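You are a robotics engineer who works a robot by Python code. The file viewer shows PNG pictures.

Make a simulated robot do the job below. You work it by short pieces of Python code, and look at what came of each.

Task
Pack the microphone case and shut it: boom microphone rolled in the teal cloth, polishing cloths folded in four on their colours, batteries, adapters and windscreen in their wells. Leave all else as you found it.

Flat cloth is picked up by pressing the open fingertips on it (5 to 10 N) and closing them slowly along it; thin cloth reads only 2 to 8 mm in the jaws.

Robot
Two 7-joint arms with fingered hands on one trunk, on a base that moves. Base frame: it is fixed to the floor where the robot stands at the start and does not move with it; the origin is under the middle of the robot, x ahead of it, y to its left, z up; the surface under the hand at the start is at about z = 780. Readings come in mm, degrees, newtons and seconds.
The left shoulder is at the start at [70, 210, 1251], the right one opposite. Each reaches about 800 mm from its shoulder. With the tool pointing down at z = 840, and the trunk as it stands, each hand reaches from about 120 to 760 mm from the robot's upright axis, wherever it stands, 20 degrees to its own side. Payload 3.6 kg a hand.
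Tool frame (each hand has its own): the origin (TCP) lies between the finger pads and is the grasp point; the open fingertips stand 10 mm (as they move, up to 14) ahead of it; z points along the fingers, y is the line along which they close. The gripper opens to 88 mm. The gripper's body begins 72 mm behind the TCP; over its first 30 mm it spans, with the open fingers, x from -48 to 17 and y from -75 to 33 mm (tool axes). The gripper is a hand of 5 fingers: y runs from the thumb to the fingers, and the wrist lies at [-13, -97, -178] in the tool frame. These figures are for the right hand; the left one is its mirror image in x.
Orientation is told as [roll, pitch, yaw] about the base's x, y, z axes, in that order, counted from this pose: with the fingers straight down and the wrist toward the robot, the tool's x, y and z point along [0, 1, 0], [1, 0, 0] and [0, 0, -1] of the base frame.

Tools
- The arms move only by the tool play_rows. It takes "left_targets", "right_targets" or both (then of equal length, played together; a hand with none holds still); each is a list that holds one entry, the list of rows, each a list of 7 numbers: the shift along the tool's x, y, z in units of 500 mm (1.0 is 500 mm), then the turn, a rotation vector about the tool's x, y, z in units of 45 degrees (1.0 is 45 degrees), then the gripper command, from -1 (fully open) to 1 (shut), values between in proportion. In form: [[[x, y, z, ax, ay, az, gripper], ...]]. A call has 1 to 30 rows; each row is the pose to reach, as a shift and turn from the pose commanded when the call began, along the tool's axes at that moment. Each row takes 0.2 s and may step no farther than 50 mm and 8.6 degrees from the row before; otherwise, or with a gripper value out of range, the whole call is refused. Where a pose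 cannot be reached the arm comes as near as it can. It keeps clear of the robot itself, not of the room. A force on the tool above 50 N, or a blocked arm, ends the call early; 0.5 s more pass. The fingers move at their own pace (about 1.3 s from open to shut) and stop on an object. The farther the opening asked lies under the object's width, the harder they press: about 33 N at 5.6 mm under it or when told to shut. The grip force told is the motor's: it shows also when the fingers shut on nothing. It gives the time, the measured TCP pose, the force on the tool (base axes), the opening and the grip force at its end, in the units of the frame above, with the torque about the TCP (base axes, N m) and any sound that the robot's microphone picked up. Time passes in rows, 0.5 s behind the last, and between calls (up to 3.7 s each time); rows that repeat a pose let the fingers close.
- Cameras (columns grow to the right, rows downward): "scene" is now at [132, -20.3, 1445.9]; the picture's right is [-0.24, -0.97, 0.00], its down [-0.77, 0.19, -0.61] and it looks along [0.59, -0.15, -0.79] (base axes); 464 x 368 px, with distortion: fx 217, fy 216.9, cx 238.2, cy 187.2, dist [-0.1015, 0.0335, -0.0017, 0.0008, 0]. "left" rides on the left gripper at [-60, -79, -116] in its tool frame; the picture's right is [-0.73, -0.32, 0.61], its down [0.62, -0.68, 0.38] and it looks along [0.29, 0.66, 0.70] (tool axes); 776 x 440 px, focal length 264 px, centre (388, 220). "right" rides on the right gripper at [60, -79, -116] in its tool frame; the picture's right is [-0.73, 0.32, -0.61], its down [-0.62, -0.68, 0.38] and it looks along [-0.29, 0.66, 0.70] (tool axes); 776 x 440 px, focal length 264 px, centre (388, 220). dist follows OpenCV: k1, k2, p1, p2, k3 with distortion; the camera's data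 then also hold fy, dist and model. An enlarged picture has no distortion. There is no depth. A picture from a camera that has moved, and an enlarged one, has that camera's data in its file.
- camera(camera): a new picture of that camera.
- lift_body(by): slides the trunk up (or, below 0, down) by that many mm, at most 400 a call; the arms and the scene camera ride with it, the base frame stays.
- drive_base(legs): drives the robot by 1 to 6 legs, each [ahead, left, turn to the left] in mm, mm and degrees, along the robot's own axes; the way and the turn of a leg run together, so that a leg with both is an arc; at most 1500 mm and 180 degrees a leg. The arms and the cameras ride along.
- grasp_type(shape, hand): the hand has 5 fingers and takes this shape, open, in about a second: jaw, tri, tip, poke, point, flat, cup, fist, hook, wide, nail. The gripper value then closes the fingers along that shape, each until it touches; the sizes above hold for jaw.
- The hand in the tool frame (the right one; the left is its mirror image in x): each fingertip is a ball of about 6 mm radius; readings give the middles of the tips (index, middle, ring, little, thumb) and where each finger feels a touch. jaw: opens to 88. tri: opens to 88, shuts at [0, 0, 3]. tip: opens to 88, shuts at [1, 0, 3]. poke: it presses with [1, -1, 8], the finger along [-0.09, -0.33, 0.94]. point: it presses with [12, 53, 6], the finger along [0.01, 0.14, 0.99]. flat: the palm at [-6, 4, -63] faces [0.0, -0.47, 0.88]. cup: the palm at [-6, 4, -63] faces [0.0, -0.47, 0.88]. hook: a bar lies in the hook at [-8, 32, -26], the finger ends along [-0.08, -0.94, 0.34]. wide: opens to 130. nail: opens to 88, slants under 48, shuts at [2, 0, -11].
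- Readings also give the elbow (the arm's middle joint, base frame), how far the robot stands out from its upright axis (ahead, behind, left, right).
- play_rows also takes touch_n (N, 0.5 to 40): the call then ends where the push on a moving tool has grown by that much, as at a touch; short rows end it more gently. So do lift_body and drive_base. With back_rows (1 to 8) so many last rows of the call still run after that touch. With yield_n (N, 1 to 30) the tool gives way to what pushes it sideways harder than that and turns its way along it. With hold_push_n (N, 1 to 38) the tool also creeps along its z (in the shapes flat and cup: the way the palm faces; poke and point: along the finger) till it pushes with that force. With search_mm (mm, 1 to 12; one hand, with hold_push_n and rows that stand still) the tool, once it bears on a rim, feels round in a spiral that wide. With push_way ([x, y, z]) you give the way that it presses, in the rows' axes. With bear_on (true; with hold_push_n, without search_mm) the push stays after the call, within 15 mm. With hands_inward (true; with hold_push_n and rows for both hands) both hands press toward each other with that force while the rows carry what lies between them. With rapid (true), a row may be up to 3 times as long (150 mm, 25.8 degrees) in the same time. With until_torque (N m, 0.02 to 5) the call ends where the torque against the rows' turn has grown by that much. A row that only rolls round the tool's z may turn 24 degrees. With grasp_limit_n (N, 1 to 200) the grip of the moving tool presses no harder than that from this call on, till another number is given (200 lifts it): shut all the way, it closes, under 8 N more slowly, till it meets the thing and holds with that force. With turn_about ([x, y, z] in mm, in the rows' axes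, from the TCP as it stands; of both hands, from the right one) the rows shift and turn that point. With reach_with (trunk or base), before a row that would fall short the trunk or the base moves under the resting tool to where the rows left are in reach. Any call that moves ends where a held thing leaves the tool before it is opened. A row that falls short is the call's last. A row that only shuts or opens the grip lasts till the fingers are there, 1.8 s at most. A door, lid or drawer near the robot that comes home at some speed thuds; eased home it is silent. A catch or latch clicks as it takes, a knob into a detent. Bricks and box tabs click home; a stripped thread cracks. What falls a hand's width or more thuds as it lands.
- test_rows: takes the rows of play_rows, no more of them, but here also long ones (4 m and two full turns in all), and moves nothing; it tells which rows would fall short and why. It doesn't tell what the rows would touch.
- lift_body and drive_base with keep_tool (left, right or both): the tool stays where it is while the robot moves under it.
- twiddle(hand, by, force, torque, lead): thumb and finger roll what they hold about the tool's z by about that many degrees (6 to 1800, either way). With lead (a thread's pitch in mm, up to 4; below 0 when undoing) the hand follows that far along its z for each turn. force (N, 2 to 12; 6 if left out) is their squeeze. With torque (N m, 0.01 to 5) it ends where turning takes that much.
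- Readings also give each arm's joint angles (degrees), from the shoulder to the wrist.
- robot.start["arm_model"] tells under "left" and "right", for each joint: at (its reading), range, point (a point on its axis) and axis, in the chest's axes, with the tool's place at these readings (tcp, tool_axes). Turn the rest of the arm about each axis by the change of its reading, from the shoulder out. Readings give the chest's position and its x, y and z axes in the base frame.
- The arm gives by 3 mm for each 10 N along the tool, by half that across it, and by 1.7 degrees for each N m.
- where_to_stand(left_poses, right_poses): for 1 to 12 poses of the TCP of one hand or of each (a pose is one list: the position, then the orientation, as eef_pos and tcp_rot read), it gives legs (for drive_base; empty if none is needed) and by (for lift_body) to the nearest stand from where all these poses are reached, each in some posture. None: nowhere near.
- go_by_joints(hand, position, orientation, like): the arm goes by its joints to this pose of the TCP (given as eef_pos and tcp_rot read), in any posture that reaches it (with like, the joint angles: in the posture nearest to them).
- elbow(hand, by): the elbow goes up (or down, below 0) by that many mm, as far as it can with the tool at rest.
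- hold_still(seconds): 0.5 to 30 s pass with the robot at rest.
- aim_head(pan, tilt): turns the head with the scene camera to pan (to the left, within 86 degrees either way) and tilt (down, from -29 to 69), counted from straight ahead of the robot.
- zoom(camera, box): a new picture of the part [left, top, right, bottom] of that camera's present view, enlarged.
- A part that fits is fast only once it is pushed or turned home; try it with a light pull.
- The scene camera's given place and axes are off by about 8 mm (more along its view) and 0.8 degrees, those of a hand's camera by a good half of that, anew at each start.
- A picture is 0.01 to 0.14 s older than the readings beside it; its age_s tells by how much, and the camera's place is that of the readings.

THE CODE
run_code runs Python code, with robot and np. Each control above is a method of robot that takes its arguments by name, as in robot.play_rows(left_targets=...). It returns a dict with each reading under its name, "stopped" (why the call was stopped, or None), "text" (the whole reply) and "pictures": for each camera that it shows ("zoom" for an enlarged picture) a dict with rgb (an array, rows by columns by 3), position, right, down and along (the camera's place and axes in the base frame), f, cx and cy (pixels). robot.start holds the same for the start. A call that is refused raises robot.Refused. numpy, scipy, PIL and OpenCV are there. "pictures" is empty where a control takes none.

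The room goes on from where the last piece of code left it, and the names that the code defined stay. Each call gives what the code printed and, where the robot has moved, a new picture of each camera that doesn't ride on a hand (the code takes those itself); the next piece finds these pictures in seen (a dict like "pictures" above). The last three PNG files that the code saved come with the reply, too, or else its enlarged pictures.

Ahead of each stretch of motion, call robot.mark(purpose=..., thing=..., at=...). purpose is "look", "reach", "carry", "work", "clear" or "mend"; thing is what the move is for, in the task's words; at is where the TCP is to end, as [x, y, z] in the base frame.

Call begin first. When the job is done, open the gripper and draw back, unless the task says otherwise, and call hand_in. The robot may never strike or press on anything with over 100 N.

Request:
begin()

```text
The code runs in /workdir/runs/start0.
time_s: 0.0
left_eef_pos: [435.2, 186.4, 900.1]
left_tcp_rot: [0.1, 0.2, 0.0]
left_wrist_force: [0.3, -0.2, -0.4]
left_torque: [0.0, -0.01, -0.03]
left_gripper_width: 87.8
left_finger_force: 0.2
left_shape: jaw
left_fingertips: [[-5.6, 49.1, 1.4], [8.6, 49.5, 2.7], [23.1, 50.9, -0.3], [36.1, 48.3, -15.9], [0.9, -49.4, 1.4]]
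left_joint angles: [10.4, 42.4, -33.7, 127.5, 14.8, -80.8, 48.2]
left_elbow: [138.3, 405.8, 1022.6]
right_eef_pos: [501.8, -311.1, 1030.9]
right_tcp_rot: [0.0, 0.1, 0.1]
right_wrist_force: [1.1, 0.2, 1.3]
right_torque: [-0.02, 0.0, 0.02]
right_gripper_width: 87.7
right_finger_force: 0.0
right_shape: jaw
right_fingertips: [[5.7, 48.8, 1.9], [-8.7, 50.7, 2.7], [-23.2, 50.6, 0.2], [-35.8, 47.8, -16.2], [0.0, -49.9, 0.7]]
right_joint angles: [-35.7, 130.8, 9.1, 118.8, 54.2, -27.3, 83.1]
right_elbow: [211.0, -441.4, 1398.7]
trunk travel left (down, up): [-786.0, 154.0]
robot x, y, heading: [0.5, -1.0, -0.1]
stands out: [566.0, 267.0, 480.0, 518.0]
chest position: [2.3, -1.5, 1251.1]
chest axes: [[1.0, 0.0, -0.0021], [0.0, 1.0, 0.0003], [0.0021, -0.0003, 1.0]]
head pan, tilt: [-14.1, 52.2]
at 0 s; pictures: scene
```

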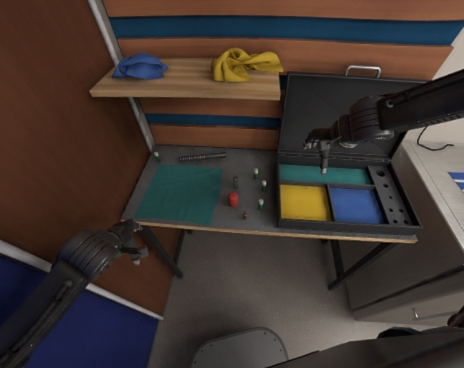

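```python
from PIL import Image
import cv2, json
def save(p,name,scale=1):
    im=Image.fromarray(p['rgb'])
    if scale!=1: im=im.resize((int(im.width*scale),int(im.height*scale)),Image.LANCZOS)
    im.save(name)
def meta(p): return {k:v for k,v in p.items() if k!='rgb'}
print(robot.start.keys())
print(meta(robot.start['pictures']['scene']))
print(robot.start['arm_model'])
r=robot.zoom(camera='scene',box=[110,120,290,260]); z1=r['pictures']['zoom']; print(meta(z1), z1['rgb'].shape); save(z1,'z1.png')
r=robot.zoom(camera='scene',box=[260,110,440,250]); z2=r['pictures']['zoom']; save(z2,'z2.png')
r=robot.zoom(camera='scene',box=[90,10,300,130]); z3=r['pictures']['zoom']; save(z3,'z3.png')
```

```text
dict_keys(['stopped', 'text', 'time_s', 'left_eef_pos', 'left_tcp_rot', 'left_wrist_force', 'left_torque', 'left_gripper_width', 'left_finger_force', 'left_shape', 'left_fingertips', 'left_joint angles', 'left_elbow', 'right_eef_pos', 'right_tcp_rot', 'right_wrist_force', 'right_torque', 'right_gripper_width', 'right_finger_force', 'right_shape', 'right_fingertips', 'right_joint angles', 'right_elbow', 'trunk travel left (down, up)', 'robot x, y, heading', 'stands out', 'chest position', 'chest axes', 'head pan, tilt', 'pictures', 'arm_model'])
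{'position': array([ 132. ,  -20.3, 1445.9]), 'right': array([-2.432e-01, -9.700e-01,  2.000e-04]), 'down': array([-0.7673,  0.1923, -0.6117]), 'along': array([ 0.5933, -0.1489, -0.7911]), 'f': 217.0, 'cx': 238.2, 'cy': 187.2, 'fy': 216.9, 'dist': array([-0.1015,  0.0335, -0.0017,  0.0008,  0.    ]), 'model': 'radial', 'age_s': 0.033}
{'left': {'at': [10.39, 42.4, -33.7, 127.52, 14.8, -80.84, 48.19], 'range': [[-66.0, 170.0], [-23.0, 147.0], [-147.0, 147.0], [2.0, 144.0], [-164.0, 164.0], [-81.0, 81.0], [-172.0, 172.0]], 'point': [[67.4, 142.8, 0.2], [67.4, 210.7, 0.2], [79.8, 272.8, -66.6], [134.5, 405.6, -228.9], [211.2, 345.3, -224.2], [334.1, 199.7, -170.5], [367.4, 199.7, -214.4]], 'axis': [[0.0, -1.0, 0.0003], [0.9832, 0.0001, 0.1825], [-0.1347, -0.6741, 0.7263], [-0.4432, -0.6145, -0.6526], [-0.6208, 0.7356, -0.271], [-0.5937, -0.667, -0.4502], [-0.6042, 0.0, 0.7968]], 'slides': [False, False, False, False, False, False, False], 'tcp': [431.5, 187.0, -348.1], 'tool_axes': [[-0.0003, 1.0, -0.0002], [1.0, 0.0003, 0.003], [0.003, -0.0002, -1.0]]}, 'right': {'at': [-35.73, 130.84, 9.1, 118.83, 54.22, -27.3, 83.13], 'range': [[-66.0, 170.0], [-23.0, 147.0], [-147.0, 147.0], [2.0, 144.0], [-164.0, 164.0], [-81.0, 81.0], [-172.0, 172.0]], 'point': [[67.4, -141.9, 0.3], [67.4, -209.9, 0.4], [102.4, -279.5, 49.3], [209.6, -438.9, 149.6], [285.7, -414.3, 93.6], [400.7, -324.2, -40.1], [433.9, -324.2, -83.9]], 'axis': [[0.0, -1.0, 0.0003], [-0.813, 0.0002, 0.5823], [0.3808, -0.7564, 0.5319], [0.3064, 0.6459, 0.6992], [0.5807, 0.4551, -0.675], [0.791, -0.1195, 0.6], [0.6043, -0.0003, -0.7967]], 'slides': [False, False, False, False, False, False, False], 'tcp': [498.1, -311.6, -217.6], 'tool_axes': [[0.0001, 1.0, -0.0003], [1.0, -0.0001, 0.0031], [0.0031, -0.0003, -1.0]]}}
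{'position': array([ 132. ,  -20.3, 1445.9]), 'right': array([-2.432e-01, -9.700e-01,  2.000e-04]), 'down': array([-0.7673,  0.1923, -0.6117]), 'along': array([ 0.5933, -0.1489, -0.7911]), 'f': 538.4, 'cx': 333.2, 'cy': 178.7, 'age_s': 0.033} (374, 464, 3)
at 0 s; pictures: z1.png, z2.png, z3.png
```

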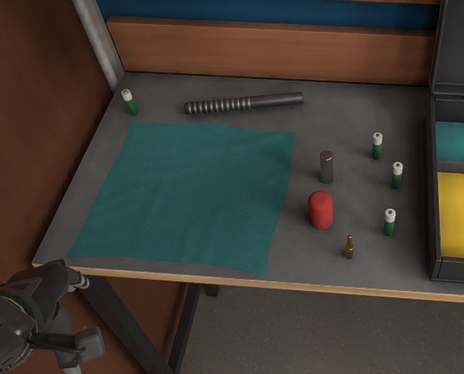

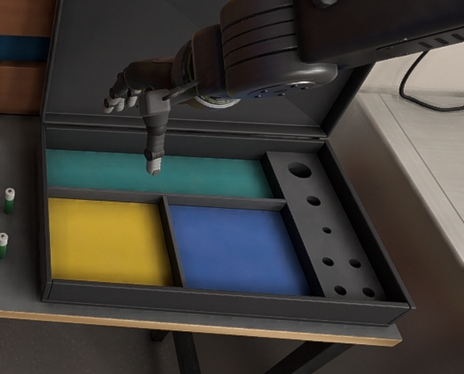

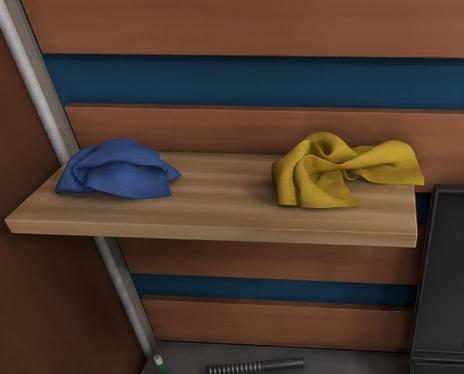

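```python
L0=robot.camera(camera='left')['pictures']['left']; R0=robot.camera(camera='right')['pictures']['right']
print(meta(L0)); print(meta(R0))
save(L0,'l.png',1.5); save(R0,'r.png',1.5)
S0=robot.camera(camera='scene')['pictures']['scene']; save(S0,'s.png',2.5)
```

```text
{'position': array([ 358.3,  126.6, 1017.1]), 'right': array([-0.3235, -0.7255, -0.6075]), 'down': array([-0.6819,  0.6239, -0.3818]), 'along': array([ 0.6561,  0.2907, -0.6965]), 'f': 263.7, 'cx': 388.0, 'cy': 220.0, 'age_s': 0.047}
{'position': array([ 422. , -253.5, 1146.1]), 'right': array([ 0.3225, -0.7263,  0.607 ]), 'down': array([-0.6822, -0.6228, -0.3829]), 'along': array([ 0.6561, -0.2907, -0.6964]), 'f': 263.7, 'cx': 388.0, 'cy': 220.0, 'age_s': 0.028}
at 0 s; pictures: l.png, r.png, s.png
```

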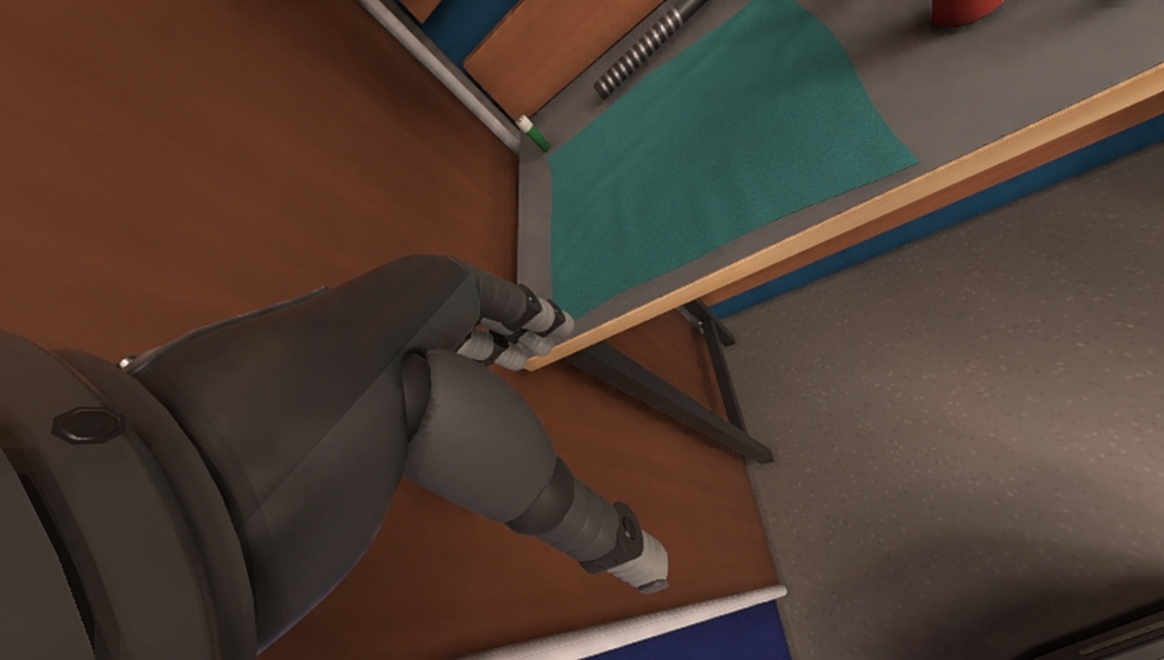

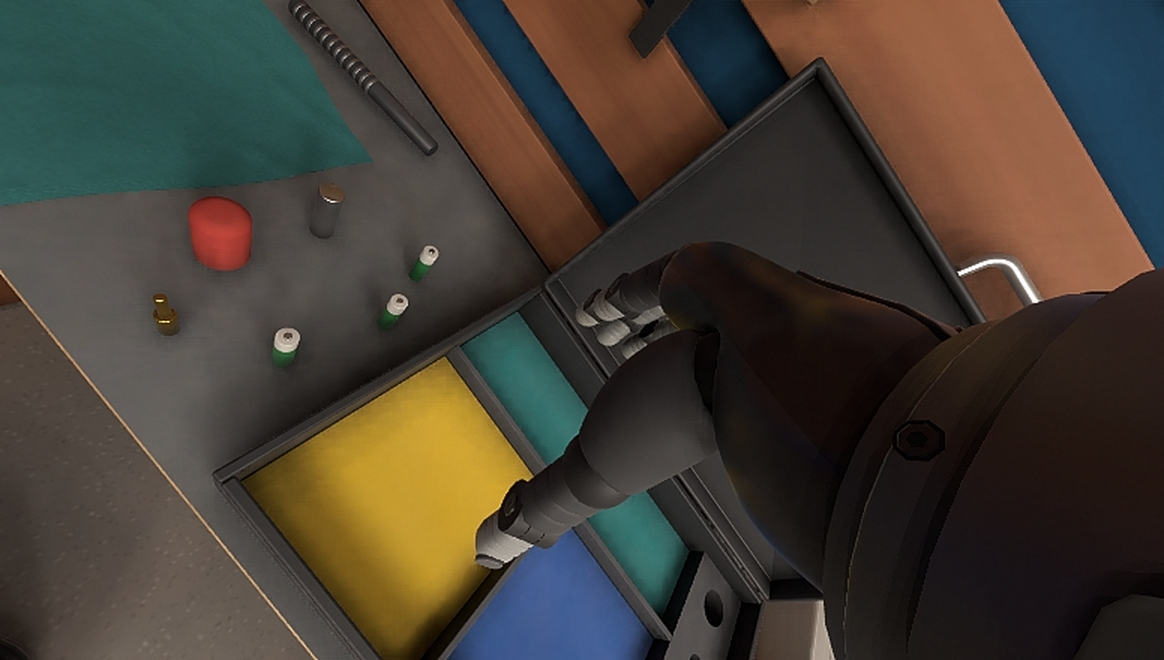

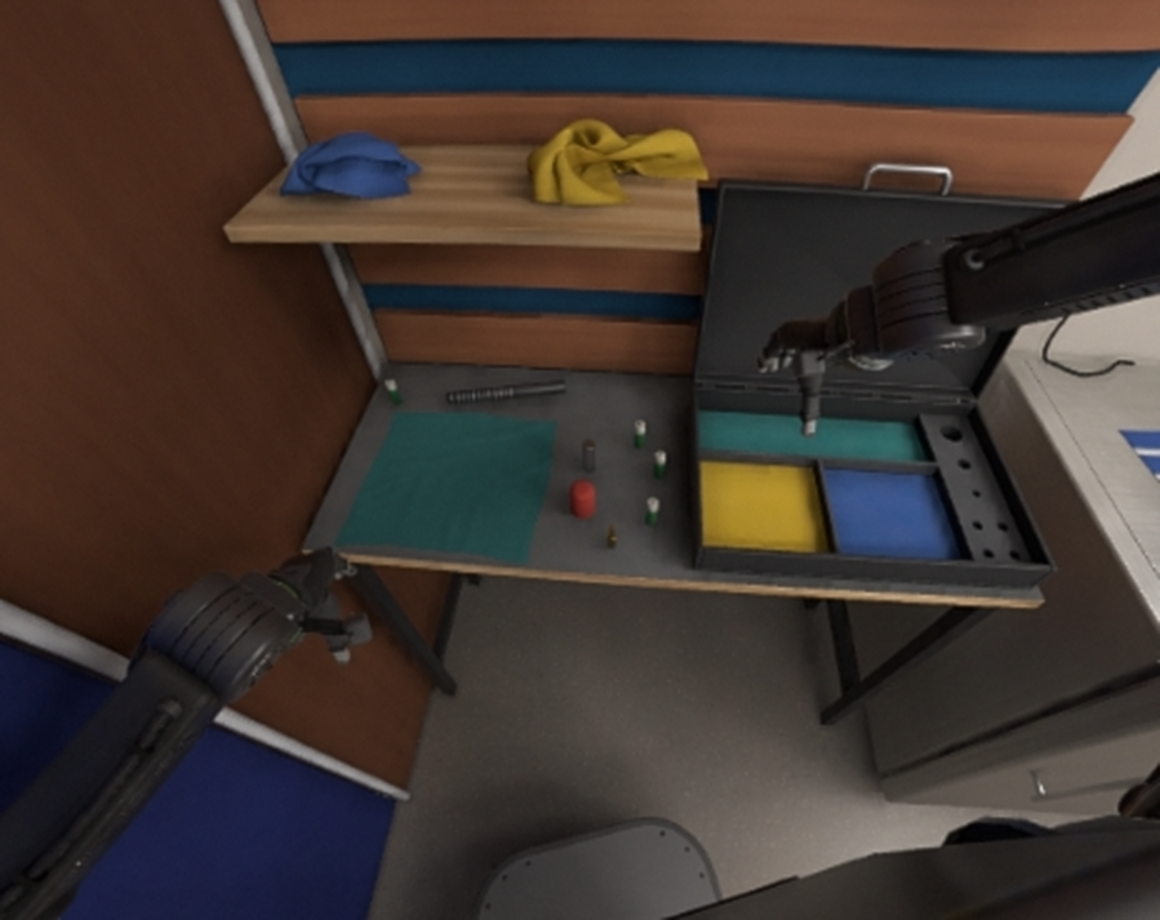

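```python
from scipy.spatial.transform import Rotation as Rot
np.set_printoptions(precision=1,suppress=True,linewidth=160)
def ray(p,u,v):
    x=(u-p['cx'])/p['f']; y=(v-p['cy'])/p.get('fy',p['f'])
    if 'dist' in p:
        K=np.array([[p['f'],0,p['cx']],[0,p.get('fy',p['f']),p['cy']],[0,0,1]])
        x,y=cv2.undistortPointsIter(np.array([[[u,v]]],float),K,np.array(p['dist']),None,None,(3,100,1e-9))[0,0]
    d=np.array(p['along'])+x*np.array(p['right'])+y*np.array(p['down'])
    return np.array(p['position'],float),d/np.linalg.norm(d)
def onz(p,u,v,z):
    o,d=ray(p,u,v); return o+d*(z-o[2])/d[2]
def proj(p,P):
    P=np.atleast_2d(np.array(P,float))-p['position']
    X=P@p['right'];Y=P@p['down'];Z=P@p['along']
    x=X/Z;y=Y/Z
    if 'dist' in p:
        k1,k2,p1,p2,k3=p['dist']; r2=x*x+y*y; k=1+k1*r2+k2*r2*r2+k3*r2**3
        x,y=x*k+2*p1*x*y+p2*(r2+2*x*x), y*k+p1*(r2+2*y*y)+2*p2*x*y
    return np.squeeze(np.stack([p['cx']+p['f']*x,p['cy']+p.get('fy',p['f'])*y],-1))
def tri(*obs):
    A=np.zeros((3,3));b=np.zeros(3);rs=[]
    for p,u,v in obs:
        o,d=ray(p,u,v);M=np.eye(3)-np.outer(d,d);A+=M;b+=M@o;rs.append((o,M))
    X=np.linalg.solve(A,b)
    return X,[round(float(np.linalg.norm(M@(X-o))),1) for o,M in rs]
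# teal corners
print('teal far right',tri((z1,294,132),(R0,372/1.5,161/1.5)))
print('teal near right',tri((z1,265,274),(L0,918/1.5,163/1.5)))
print('teal far left',tri((z1,131,123),(L0,551/1.5,160/1.5)))
print('table near left',tri((z1,33,264),(L0,527/1.5,366/1.5)))
print('bat1 top',tri((z1,126,92),(L0,522/1.5,121/1.5)))
print('mic left end',tri((z1,185,108),(L0,600/1.5,90/1.5),(R0,296/1.5,5/1.5)))
print('mic right end',tri((z1,302,97),(R0,432/1.5,149/1.5)))
print('bat2 top',tri((z1,378,135),(R0,431/1.5,251/1.5)))
print('bat3 top',tri((z1,398,165),(R0,399/1.5,300/1.5)))
print('bat4 top',tri((z1,390,211),(R0,288/1.5,336/1.5)))
print('adapter top',tri((z1,326,155),(R0,332/1.5,191/1.5)))
print('brass top',tri((z1,349,236),(R0,159/1.5,297/1.5)))
print('case FL top',tri((z2,46,281),(R0,216/1.5,474/1.5)))
print('lid TL',tri((z3,435,185),(R0,820/1.5,60/1.5)))
print('well big',tri((z2,300,170),(R0,714/1.5,608/1.5)))
```

```text
teal far right (array([ 738.8, -104.9,  791.1]), [4.1, 4.1])
teal near right (array([509.4, -13.2, 766. ]), [7.4, 7.4])
teal far left (array([833. , 162.2, 779.5]), [3.4, 3.4])
table near left (array([587.8, 292.2, 782.6]), [3.7, 3.7])
bat1 top (array([858. , 156.4, 826.9]), [3.8, 3.8])
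mic left end (array([843. ,  68.3, 789.4]), [6.0, 3.0, 4.2])
mic right end (array([ 798.3, -132.5,  807.6]), [3.2, 3.2])
bat2 top (array([ 645.3, -216.4,  854.2]), [4.8, 4.8])
bat3 top (array([ 588.2, -227.1,  850.7]), [7.0, 7.0])
bat4 top (array([ 523.1, -193.6,  838.1]), [7.8, 7.8])
adapter top (array([ 633.4, -133.4,  847.4]), [5.9, 5.9])
brass top (array([ 502.3, -129.8,  832.3]), [8.3, 8.3])
case FL top (array([ 439.4, -225.4,  834.3]), [9.4, 9.4])
lid TL (array([ 784.1, -343.4, 1131. ]), [7.7, 7.7])
well big (array([ 582.4, -796.3,  728.6]), [7.6, 7.6])
at 0 s; pictures: none, as the robot has not moved
```

```python
def zoom(cam,box,name=None,scale=2):
    p=robot.zoom(camera=cam,box=[int(b) for b in box])['pictures']['zoom']
    if name: save(p,name,scale)
    return p
for n,(u,v) in dict(FL=(305,551),FR=(1041,602),BL=(386,364),Bm=(695,378),Fm=(690,585)).items():
    print(n,onz(S0,u/2.5-0.3,v/2.5-0.3,780))
a=zoom('scene',[215,155,295,225],'a.png'); b=zoom('scene',[350,150,430,245],'b.png'); c=zoom('right',[80,90,320,270],'c.png',1.5)
print(meta(a),a['rgb'].shape);print(meta(b),b['rgb'].shape);print(meta(c),c['rgb'].shape)
```

```text
FL [587.9 294.3 780. ]
FR [ 257.5 -680.8  780. ]
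BL [965.7 174.7 780. ]
Bm [ 787.8 -367.4  780. ]
Fm [ 409.7 -219.5  780. ]
{'position': array([ 132. ,  -20.3, 1445.9]), 'right': array([-0.2, -1. ,  0. ]), 'down': array([-0.8,  0.2, -0.6]), 'along': array([ 0.6, -0.1, -0.8]), 'f': 1148.2, 'cx': 141.9, 'cy': 171.3, 'age_s': 0.033} (374, 464, 3)
{'position': array([ 132. ,  -20.3, 1445.9]), 'right': array([-0.2, -1. ,  0. ]), 'down': array([-0.8,  0.2, -0.6]), 'along': array([ 0.6, -0.1, -0.8]), 'f': 797.7, 'cx': -356.1, 'cy': 144.4, 'age_s': 0.033} (374, 464, 3)
{'position': array([ 422. , -253.5, 1146.1]), 'right': array([ 0.3, -0.7,  0.6]), 'down': array([-0.7, -0.6, -0.4]), 'along': array([ 0.7, -0.3, -0.7]), 'f': 644.7, 'cx': 847.6, 'cy': 317.8, 'age_s': 0.028} (440, 776, 3)
at 0 s; pictures: a.png, b.png, c.png
```

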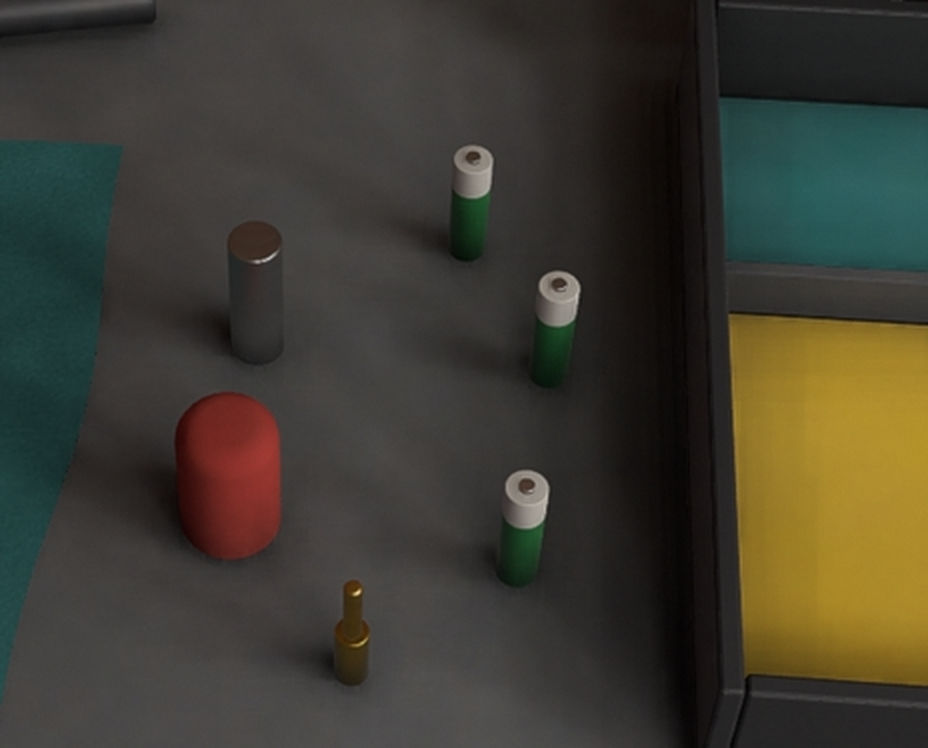

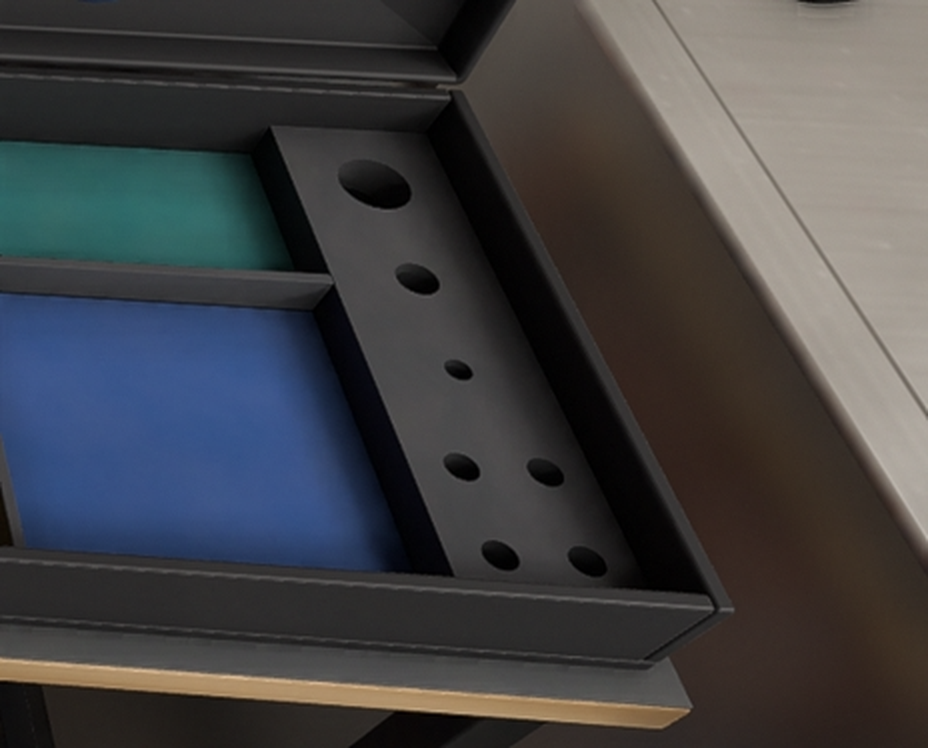

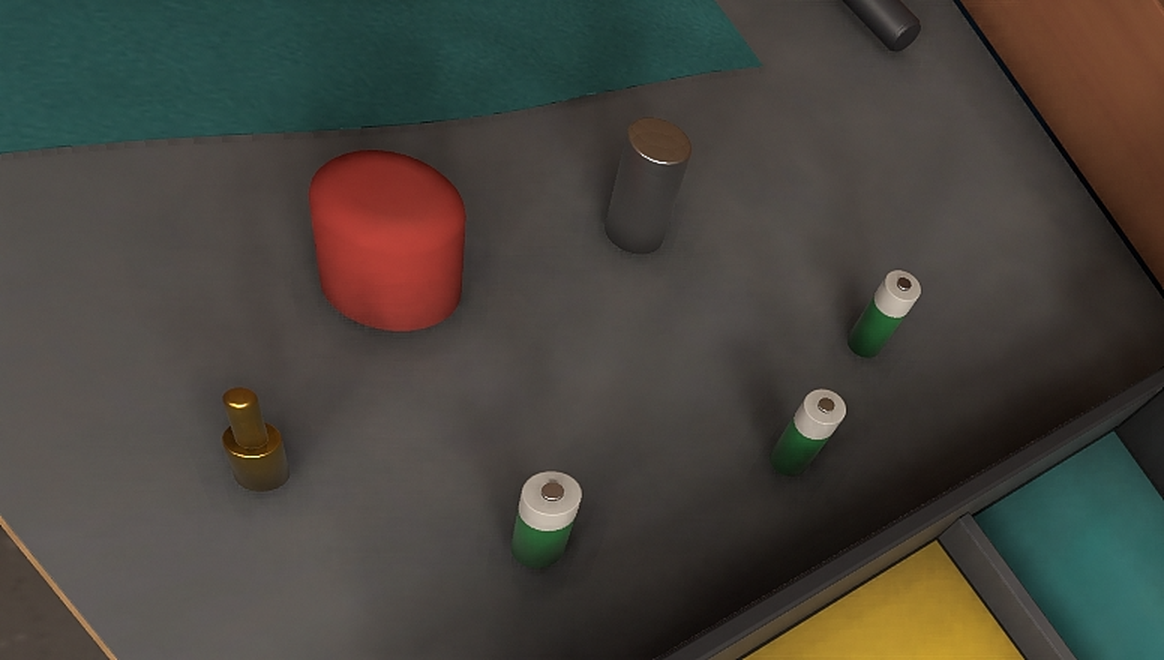

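```python
np.set_printoptions(precision=3,suppress=True,linewidth=160)
TH=np.radians(-18.7)
def Rz(a): return np.array([[np.cos(a),-np.sin(a),0],[np.sin(a),np.cos(a),0],[0,0,1]])
def toT(P): return np.array(P,float)@Rz(TH)      # base -> table aligned (n,l,z)
def toB(P): return np.array(P,float)@Rz(TH).T
def s25(u,v,z): return np.round(toT(onz(S0,u/2.5-0.3,v/2.5-0.3,z)))
for n,(u,v,z) in dict(FL=(305,551,780),FR=(1041,602,780),BL=(386,364,780),wallfloor1=(410,797,0),wallfloor2=(370,918,0),wallfloor3=(455,600,0),cab1=(888,800,0),cab2=(865,715,0),leg1=(452,690,0),leg2=(826,720,0),base=(640,820,250),base2=(640,820,150),cabtop=(1160,625,900),cabtop2=(1003,350,900)).items():
    print(n,s25(u,v,z))
def onn(p,u,v,n):
    o,d=ray(p,u,v);o=toT(o);d=toT(d);return o+d*(n-o[0])/d[0]
def onl(p,u,v,l):
    o,d=ray(p,u,v);o=toT(o);d=toT(d);return o+d*(l-o[1])/d[1]
print('shelf back',onn(z3,230,153,860),onn(z3,60,165,860))
for z in (1100,1130,1160): print(z,toT(onz(z3,5,218,z)),toT(onz(z3,417,234,z)))
a=zoom('scene',[105,35,185,100],'a.png'); b=zoom('scene',[205,35,290,100],'b.png'); c=zoom('scene',[270,50,440,245],'c.png')
```

```text
FL [463. 467. 780.]
FR [ 462. -562.  780.]
BL [859. 475. 780.]
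wallfloor1 [228. 474.   0.]
wallfloor2 [-11. 499.   0.]
wallfloor3 [738. 479.   0.]
cab1 [ 306. -659.    0.]
cab2 [ 501. -641.    0.]
leg1 [487. 430.   0.]
leg2 [ 484. -536.    0.]
base [214. -54. 250.]
base2 [220. -60. 150.]
cabtop [ 383. -582.  900.]
cabtop2 [ 849. -584.  900.]
shelf back [ 860.     232.78  1167.567] [ 860.     511.378 1141.786]
1100 [ 768.623  577.49  1100.   ] [ 772.668  -55.283 1100.   ]
1130 [ 713.368  529.407 1130.   ] [ 717.063  -48.486 1130.   ]
1160 [ 658.114  481.324 1160.   ] [ 661.458  -41.688 1160.   ]
at 0 s; pictures: a.png, b.png, c.png
```

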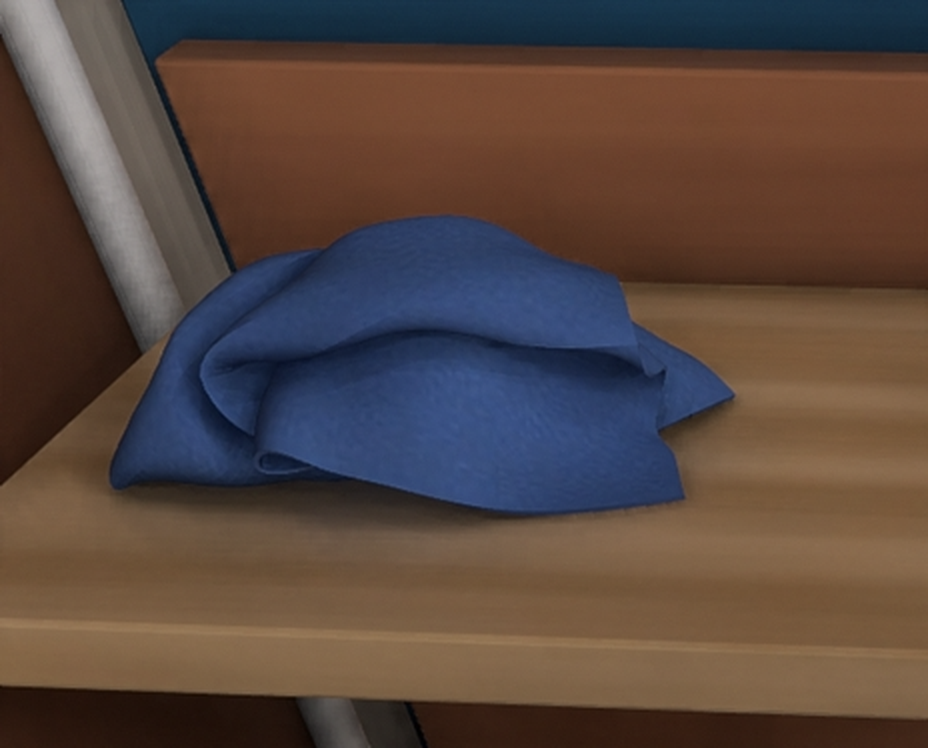

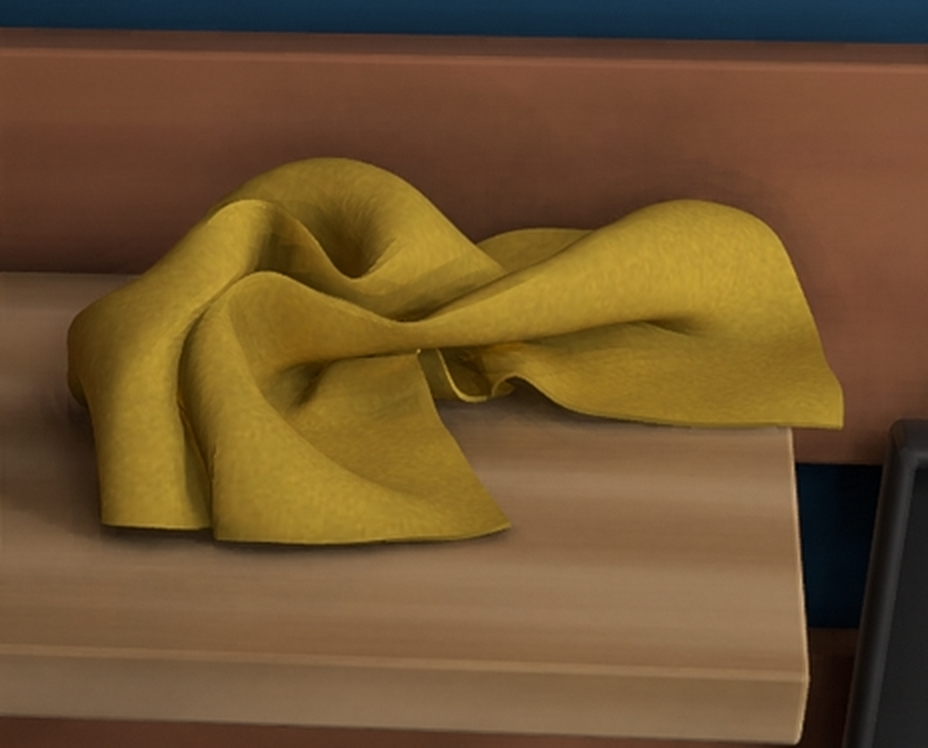

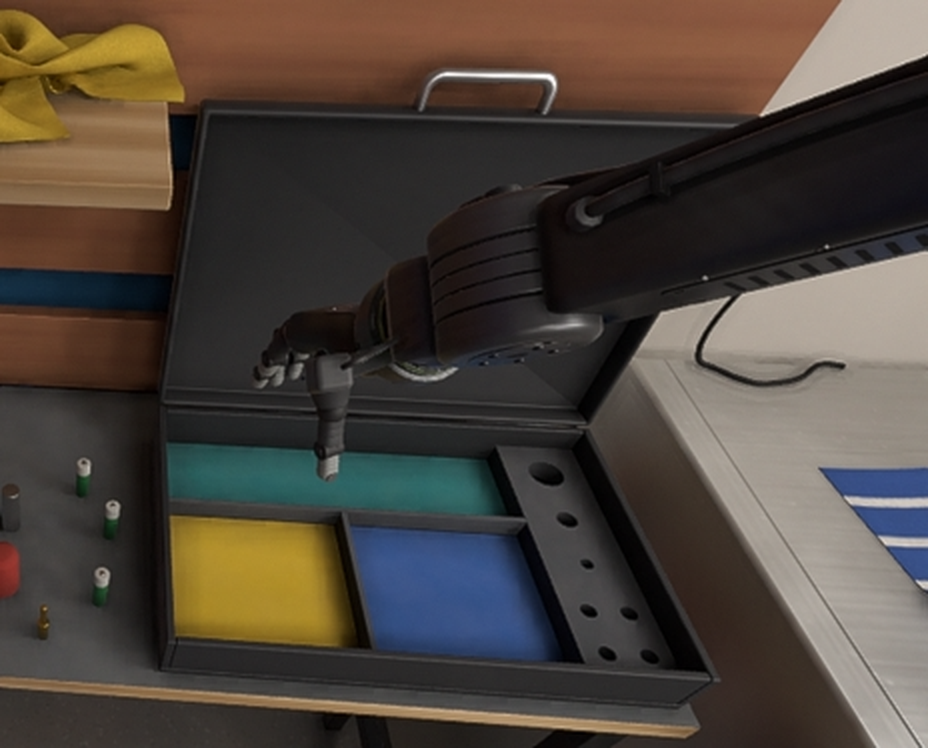

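```python
import pickle, copy
from scipy.optimize import least_squares
R00=np.array([[0,1,0],[1,0,0],[0,0,-1.]]).T
def rpy2R(r): return Rot.from_euler('xyz',r,degrees=True).as_matrix()@R00
def R2rpy(R): return Rot.from_matrix(R@R00.T).as_euler('xyz',degrees=True)
AM=robot.start['arm_model']
def fk(side,q):
    m=AM[side];R=np.eye(3);t=np.zeros(3);pts=[]
    for i in range(7):
        p=np.array(m['point'][i]);a=np.array(m['axis'][i]);a=a/np.linalg.norm(a)
        pts.append(R@p+t)
        Ri=Rot.from_rotvec(a*np.radians(q[i]-m['at'][i])).as_matrix()
        t=t+R@(p-Ri@p);R=R@Ri
    return R@np.array(m['tcp'])+t, R@np.array(m['tool_axes']).T, np.array(pts)
ST=dict(robot.start)
t=robot.test_rows(left_targets=[[[0,0.2,0,0,0,0,-1],[0,0.5,0,0,0,0,-1],[0,0.8,0,0,0,0,-1]]])
print(t)
a=zoom('left',[300,40,480,150],'a.png',1.5); b=zoom('scene',[135,135,235,230],'b.png'); c=zoom('right',[120,150,560,440],'c.png',1.5)
```

```text
{'stopped': None, 'text': 'left hand would fall short: row 3 (row 3: the arm is stretched; short by 93.0 mm and 0.0 degrees; no clear posture reaches the last pose from here; it does with the base 200.0 mm ahead and 0.0 to the left; with reach_with the robot looks for a place from which the rows are in reach)\nleft fingertips at the last pose, as now bent (base frame): [[883.0, 182.0, 899.0], [884.0, 196.0, 898.0], [884.0, 210.0, 901.0], [882.0, 223.0, 917.0], [784.0, 187.0, 900.0]]', 'left hand would fall short': 'row 3 (row 3: the arm is stretched; short by 93.0 mm and 0.0 degrees; no clear posture reaches the last pose from here; it does with the base 200.0 mm ahead and 0.0 to the left; with reach_with the robot looks for a place from which the rows are in reach)', 'left fingertips at the last pose, as now bent (base frame)': [[883.0, 182.0, 899.0], [884.0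, 196.0, 898.0], [884.0, 210.0, 901.0], [882.0, 223.0, 917.0], [784.0, 187.0, 900.0]], 'pictures': {}}
at 0 s; pictures: scene, a.png, b.png, c.png
```

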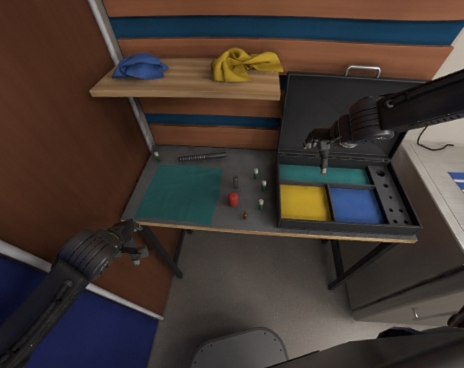

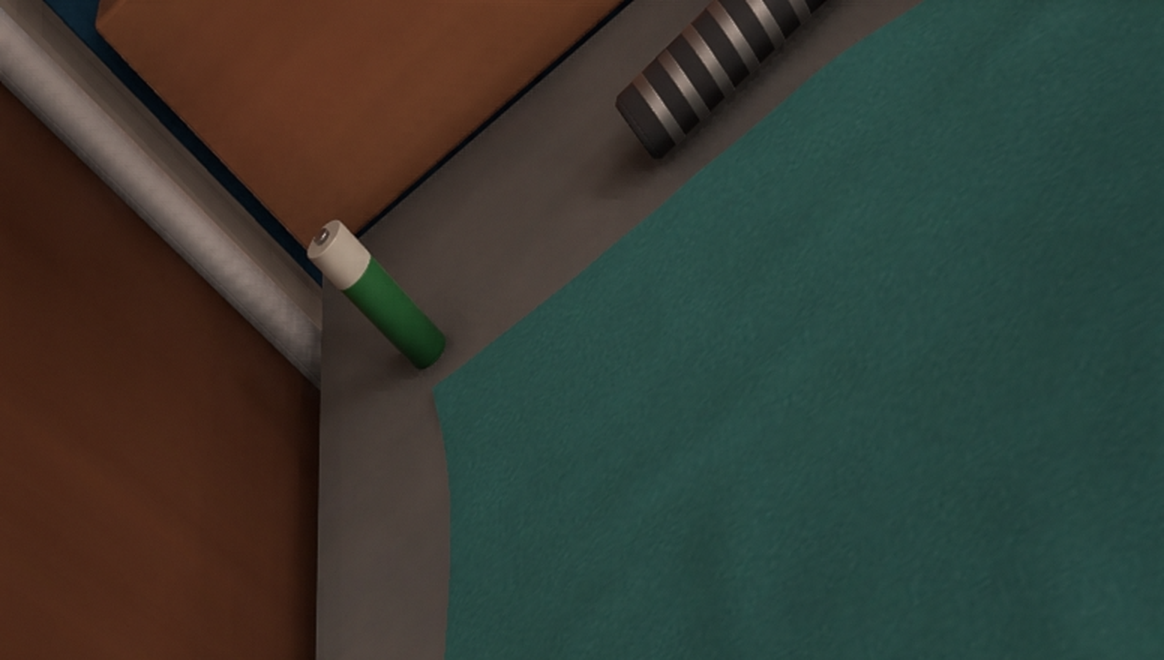

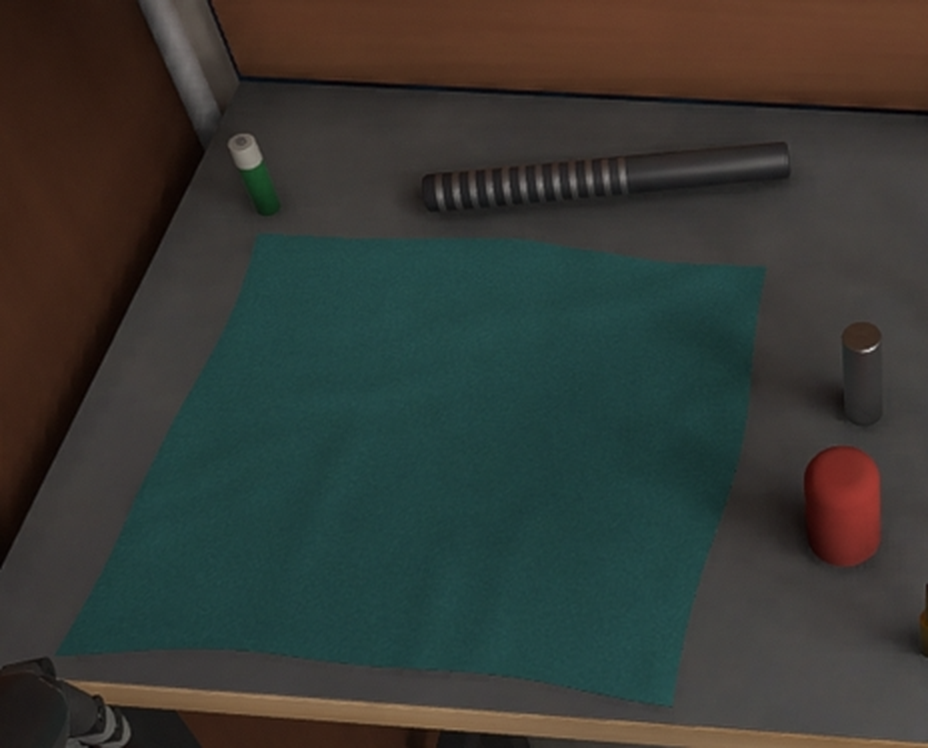

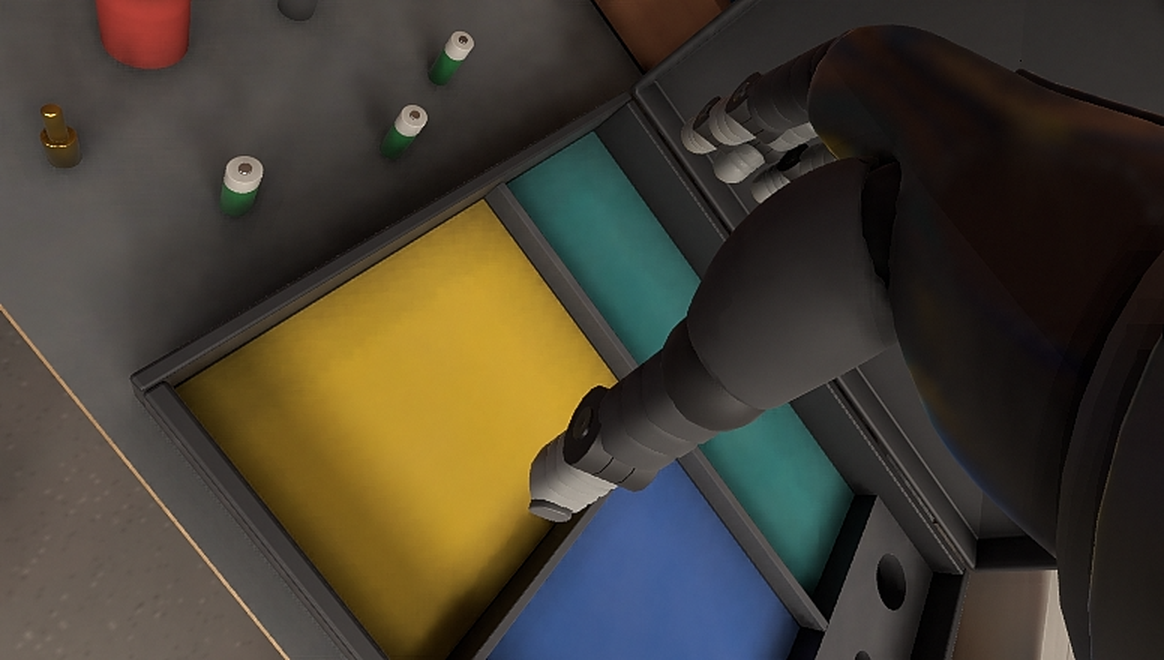

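```python
La,Sb,Rc=a,b,c
Sa=zoom('scene',[215,155,295,225]); Sw=zoom('scene',[350,150,430,245]); Ri=zoom('right',[80,90,320,270]); Sc=zoom('scene',[270,50,440,245])
OBS=[]  # (name, cam, pic, u, v, sigma_px)
def ob(cam,p,s,sig=1.0,**pts):
    for n,(u,v) in pts.items(): OBS.append((n,cam,meta(p),u/s,v/s,sig))
ob('left',La,1.5,1.5,bat1=(320,237),tFL=(431,386),micL=(637,122))
ob('left',L0,1.5,1.0,tNR=(918,163),tabFL=(524,362))
ob('scene',Sb,2,1.0,bat1=(241,141),tFL=(258,235),tFR=(766,267),tNR=(672,706),tNL=(57,654))
ob('scene',Sa,2,1.0,bat2=(473,157),bat3=(559,284),bat4=(527,485),xlr=(255,241),brass=(353,587),tFR=(123,146))
ob('right',Ri,1.5,1.5,bat2=(904,283),bat3=(826,404),bat4=(552,490),xlr=(659,141),brass=(240,397),tFR=(762,66))
ob('scene',Sw,2,1.0,wWind=(374,184),fBL=(271,127),fBR=(428,133))
ob('right',Rc,1.5,1.5,wWind=(891,582),fBL=(876,496),fBR=(933,572))
OBS=[o for o in OBS if o[0] not in('micL','tabFL','tNL')]
CAL={c:np.zeros(6) for c in('scene','left','right')}
SIG={'scene':np.array([.5,.5,.5,4,4,7]),'left':np.array([.3,.3,.3,2.5,2.5,3.5]),'right':np.array([.3,.3,.3,2.5,2.5,3.5])}
def fix(p,cam,cal=None):
    c=(cal or CAL)[cam]; q=dict(p)
    Rm=np.array([p['right'],p['down'],p['along']]).T
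    q['position']=np.array(p['position'])+Rm@c[3:]
    Rm=Rm@Rot.from_rotvec(np.radians(c[:3])).as_matrix()
    q['right'],q['down'],q['along']=Rm.T
    return q
ZP={'tFL':('table',1.5,1),'tFR':('table',1.5,1),'tNR':('table',1.5,1),'bat1':('bat',0,.3),'bat2':('bat',0,.3),'bat3':('bat',0,.3),'bat4':('bat',0,.3),'wWind':('foam',0,.3),'fBL':('foam',0,.3),'fBR':('foam',0,.3)}
LEV={'table':(780,3),'bat':(831,3),'foam':(815,20)}
KNOWN={}
def bundle(verbose=True):
    global CAL,PTS,LV
    names=sorted({o[0] for o in OBS}); lv=list(LEV)
    X0=[]
    for n in names:
        os_=[(fix(o[2],o[1]),o[3],o[4]) for o in OBS if o[0]==n]
        X0.append(KNOWN[n][0] if n in KNOWN else tri(*os_)[0] if len(os_)>1 else onz(*os_[0],LEV[ZP[n][0]][0]))
    cams=list(CAL)
    def un(x):
        return {c:x[6*i:6*i+6] for i,c in enumerate(cams)},dict(zip(lv,x[18:18+len(lv)])),dict(zip(names,x[18+len(lv):].reshape(-1,3)))
    def res(x):
        cal,L,P=un(x);r=[]
        for n,cam,p,u,v,s in OBS: r+=list((proj(fix(p,cam,cal),P[n])-[u,v])/s)
        for c in cams: r+=list(cal[c]/SIG[c])
        for n in names:
            if n in ZP: r.append((P[n][2]-L[ZP[n][0]]-ZP[n][1])/ZP[n][2])
            if n in KNOWN: r+=list((P[n]-KNOWN[n][0])/KNOWN[n][1])
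        for k in lv: r.append((L[k]-LEV[k][0])/LEV[k][1])
        return np.array(r)
    x0=np.concatenate([CAL[c] for c in cams]+[[LEV[k][0] for k in lv]]+X0)
    s=least_squares(res,x0,loss='soft_l1',f_scale=2.0)
    CAL,LV,PTS=un(s.x)
    cov=np.sqrt(np.diag(np.linalg.inv(s.jac.T@s.jac))); sc,sl,sp=un(cov)
    if verbose:
        for c in cams: print(c,CAL[c].round(2),'+-',sc[c].round(2))
        print({k:(round(v,1),round(sl[k],1)) for k,v in LV.items()})
        for n in names: print(n,toT(PTS[n]).round(1),sp[n].round(1),[ (o[1][0],)+tuple((s.fun[2*i:2*i+2]).round(1).tolist()) for i,o in enumerate(OBS) if o[0]==n])
bundle()
```

```text
scene [ 0.46 -0.76  0.47 -2.7  -1.92 20.58] +- [0.27 0.26 0.26 3.34 3.41 5.51]
left [ 0.15 -0.08  0.11 -0.08  0.27 -1.26] +- [0.24 0.27 0.26 2.25 2.16 2.49]
right [ 0.13  0.04 -0.22  1.31  0.44 -4.26] +- [0.24 0.27 0.25 2.47 2.01 2.79]
{'table': (np.float64(779.6), np.float64(2.2)), 'bat': (np.float64(829.3), np.float64(2.1)), 'foam': (np.float64(806.5), np.float64(9.6))}
bat1 [772.8 430.8 829.3] [6.  3.4 2.1] [('l', -0.2, -0.4), ('s', -0.2, 0.4)]
bat2 [704.4  14.9 829.3] [3.6 2.6 2.1] [('s', -0.0, -0.1), ('r', -0.1, 0.1)]
bat3 [647.8 -16.  829.3] [3.2 2.6 2.1] [('s', -0.1, -0.1), ('r', -0.0, 0.2)]
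bat4 [564.1  -6.4 829.3] [2.8 2.4 2.1] [('s', -0.3, 0.0), ('r', 0.1, 0.3)]
brass [521.5  45.9 830.6] [2.8 2.3 2.6] [('s', -0.0, -0.0), ('r', -0.0, 0.0)]
fBL [ 780.2 -437.8  806.5] [ 6.7 12.1  9.6] [('s', -0.1, 0.1), ('r', 0.3, 0.0)]
fBR [ 781.5 -518.6  806.5] [ 6.4 13.7  9.6] [('s', -0.2, -0.1), ('r', 0.3, 0.3)]
tFL [751.2 429.6 781.3] [5.6 3.4 2.4] [('l', 0.1, 0.2), ('s', 0.1, -0.3)]
tFR [746.4 148.8 780.7] [4.3 2.6 2.4] [('s', 0.3, 0.1), ('s', 0.2, -0.3), ('r', -0.4, -0.4)]
tNR [483.2 157.1 781.2] [2.7 2.5 2.4] [('l', 0.0, 0.3), ('s', 0.1, -0.2)]
wWind [ 741.9 -478.6  806.5] [ 5.9 12.6  9.6] [('s', 0.2, 0.2), ('r', -0.0, -0.4)]
xlr [652.7  87.7 837.3] [3.5 2.4 2.7] [('s', 0.1, 0.3), ('r', 0.2, -0.3)]
at 0 s; pictures: 020_zoom.png, 021_zoom.png, 022_zoom.png
```

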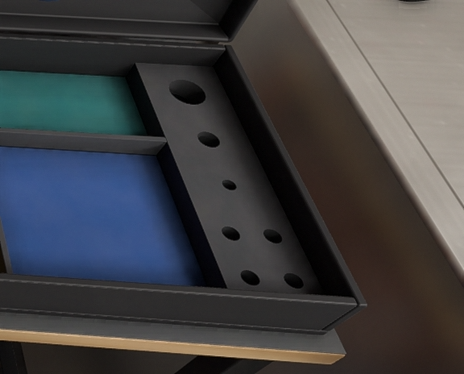

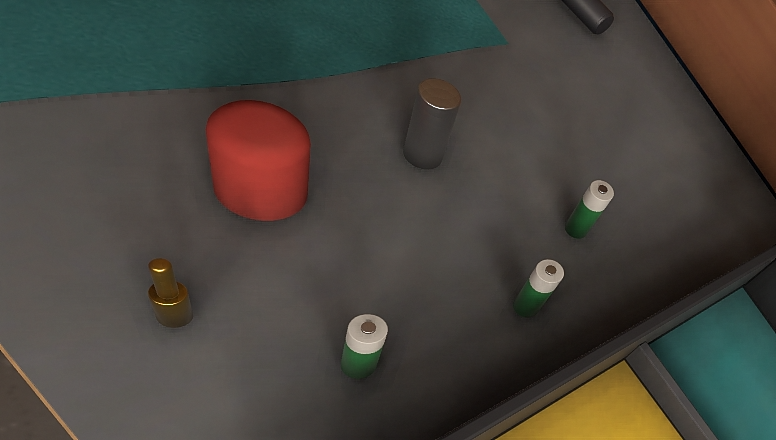

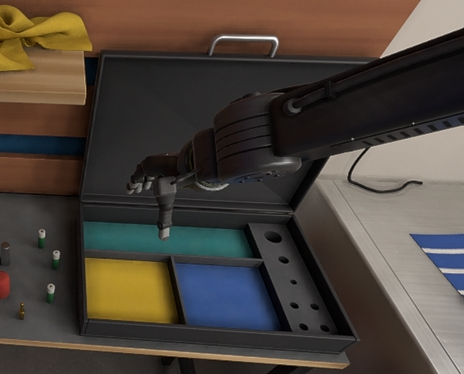

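```python
np.set_printoptions(precision=1,suppress=True,linewidth=170)
F=lambda p,c='scene': fix(p,c)
def Z(p,u,v,z,s=2,c='scene'): return toT(onz(fix(p,c),u/s,v/s,z))
def T2(*o): 
    X,e=tri(*[(fix(p,c),u/s,v/s) for p,c,s,u,v in o]); return toT(X),e
print('table',Z(S0,305,551,780,2.5),Z(Sw,691,709,780),Z(Sb,241,79,780),Z(Sb,926,113,780),Z(Sb,926,727,780),Z(Sb,80,680,780),Z(Sb,0,568,780))
print('teal NL',Z(Sb,57,654,781))
print('mic',Z(Sb,424,193,790),Z(Sb,789,160,790),'dia',np.linalg.norm(Z(Sb,700,150,790)-Z(Sb,700,186,790))*0.7)
print('wind top',Z(Sa,228,430,835),'base',Z(Sa,231,515,780), 'w',Z(Sa,177,480,805)-Z(Sa,281,480,805))
print('xlr w',Z(Sa,228,241,837)-Z(Sa,282,241,837),'bat w',Z(Sa,504,488,829)-Z(Sa,549,488,829),'brass w',Z(Sa,335,635,805)-Z(Sa,370,635,805),Z(Sa,343,600,825)-Z(Sa,363,600,825))
print('brass shoulder',T2((Sa,'scene',2,352,634),(Ri,'right',1.5,252,442)))
print('case FL top',T2((Sa,'scene',2,722,690),(Rc,'right',1.5,131,375)))
print('divider top-left',T2((Sa,'scene',2,728,263),(Rc,'right',1.5,506,182)))
print('yellow BL',T2((Sa,'scene',2,731,314),(Rc,'right',1.5,484,199)))
print('teal BL',T2((Sa,'scene',2,720,97),(Rc,'right',1.5,595,131)))
print('teal BR',T2((Sw,'scene',2,251,154),(Rc,'right',1.5,854,496)))
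print('rim BR',T2((Sw,'scene',2,452,92),(Rc,'right',1.5,966,573)))
print('lid TL',T2((Sc,'scene',2,201,102),(R0,'right',1.5,820,58)))
for n,(u,v) in dict(wind=(374,184),xlr=(417,279),brass=(458,369),b1=(461,467),b2=(545,472),b3=(500,555),b4=(587,561)).items(): print(n,Z(Sw,u,v,812))
print('well widths',Z(Sw,338,180,812)-Z(Sw,411,188,812),Z(Sw,395,276,812)-Z(Sw,439,281,812),Z(Sw,444,367,812)-Z(Sw,472,371,812),Z(Sw,444,464,812)-Z(Sw,480,469,812))
print('rim FR',Z(Sw,733,611,845), 'bottom FR',Z(Sw,655,662,780))
for z in (1130,1150,1170): print('shelf',z,Z(z3,5,218,z,1),Z(z3,417,234,z,1),Z(z3,230,153,z,1))
print('wall floor',Z(S0,410,797,0,2.5),Z(S0,370,918,0,2.5),Z(S0,455,600,0,2.5))
print('cab floor',Z(S0,888,800,0,2.5),Z(S0,865,715,0,2.5))
print('base',Z(S0,640,820,250,2.5))
```

```text
table [476.2 476.8 780. ] [ 470.6 -533.2  780. ] [877.6 481.2 780. ] [874.3  71.9 780. ] [481.7  45.8 780. ] [476.8 423.2 780. ] [531.6 483.5 780. ]
teal NL [488.3 438.  781. ]
mic [780.1 342.3 790. ] [819.5 144.8 790. ] dia 20.174255202492144
wind top [574.7  89.5 835. ] base [578.8  90.8 780. ] w [-2.5 34.4  0. ]
xlr w [-1.3 18.4  0. ] bat w [-1.  14.2  0. ] brass w [-0.8 11.   0. ] [-0.4  6.1  0. ]
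brass shoulder (array([521.2,  45.9, 803. ]), [0.1, 0.1])
case FL top (array([490.2, -64.1, 836.9]), [0.4, 0.4])
divider top-left (array([676.4, -75. , 813.6]), [1.8, 1.8])
yellow BL (array([662.8, -76.4, 802.8]), [2.6, 2.6])
teal BL (array([763.6, -76.5, 807.6]), [1.7, 1.7])
teal BR (array([ 777.4, -434.8,  787.8]), [0.4, 0.4])
rim BR (array([ 781.3, -514.8,  836.8]), [0.0, 0.0])
lid TL (array([ 849.7,  -65.9, 1131.5]), [0.1, 0.1])
wind [ 736.9 -474.1  812. ]
xlr [ 674.4 -474.1  812. ]
brass [ 620.5 -474.2  812. ]
b1 [ 565.3 -456.   812. ]
b2 [ 565.3 -492.   812. ]
b3 [ 520.9 -456.4  812. ]
b4 [ 520.7 -492.   812. ]
well widths [ 3.1 35.   0. ] [ 1.7 20.1  0. ] [ 1.4 12.1  0. ] [ 1.5 14.9  0. ]
rim FR [ 481.9 -512.2  845. ] bottom FR [ 491.6 -527.6  780. ]
shelf 1130 [ 722.8  534.2 1130. ] [ 710.2  -36.1 1130. ] [ 958.7  266.8 1130. ]
shelf 1150 [ 684.4  500.5 1150. ] [ 672.6  -31.9 1150. ] [ 904.6  250.9 1150. ]
shelf 1170 [ 646.   466.7 1170. ] [ 635.1  -27.7 1170. ] [ 850.6  234.9 1170. ]
wall floor [249.  496.8   0. ] [ 11.6 521.3   0. ] [757. 503.   0.]
cab floor [ 325.7 -622.2    0. ] [ 518.3 -604.3    0. ]
base [233.2 -31.4 250. ]
at 0 s; pictures: none, as the robot has not moved
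```

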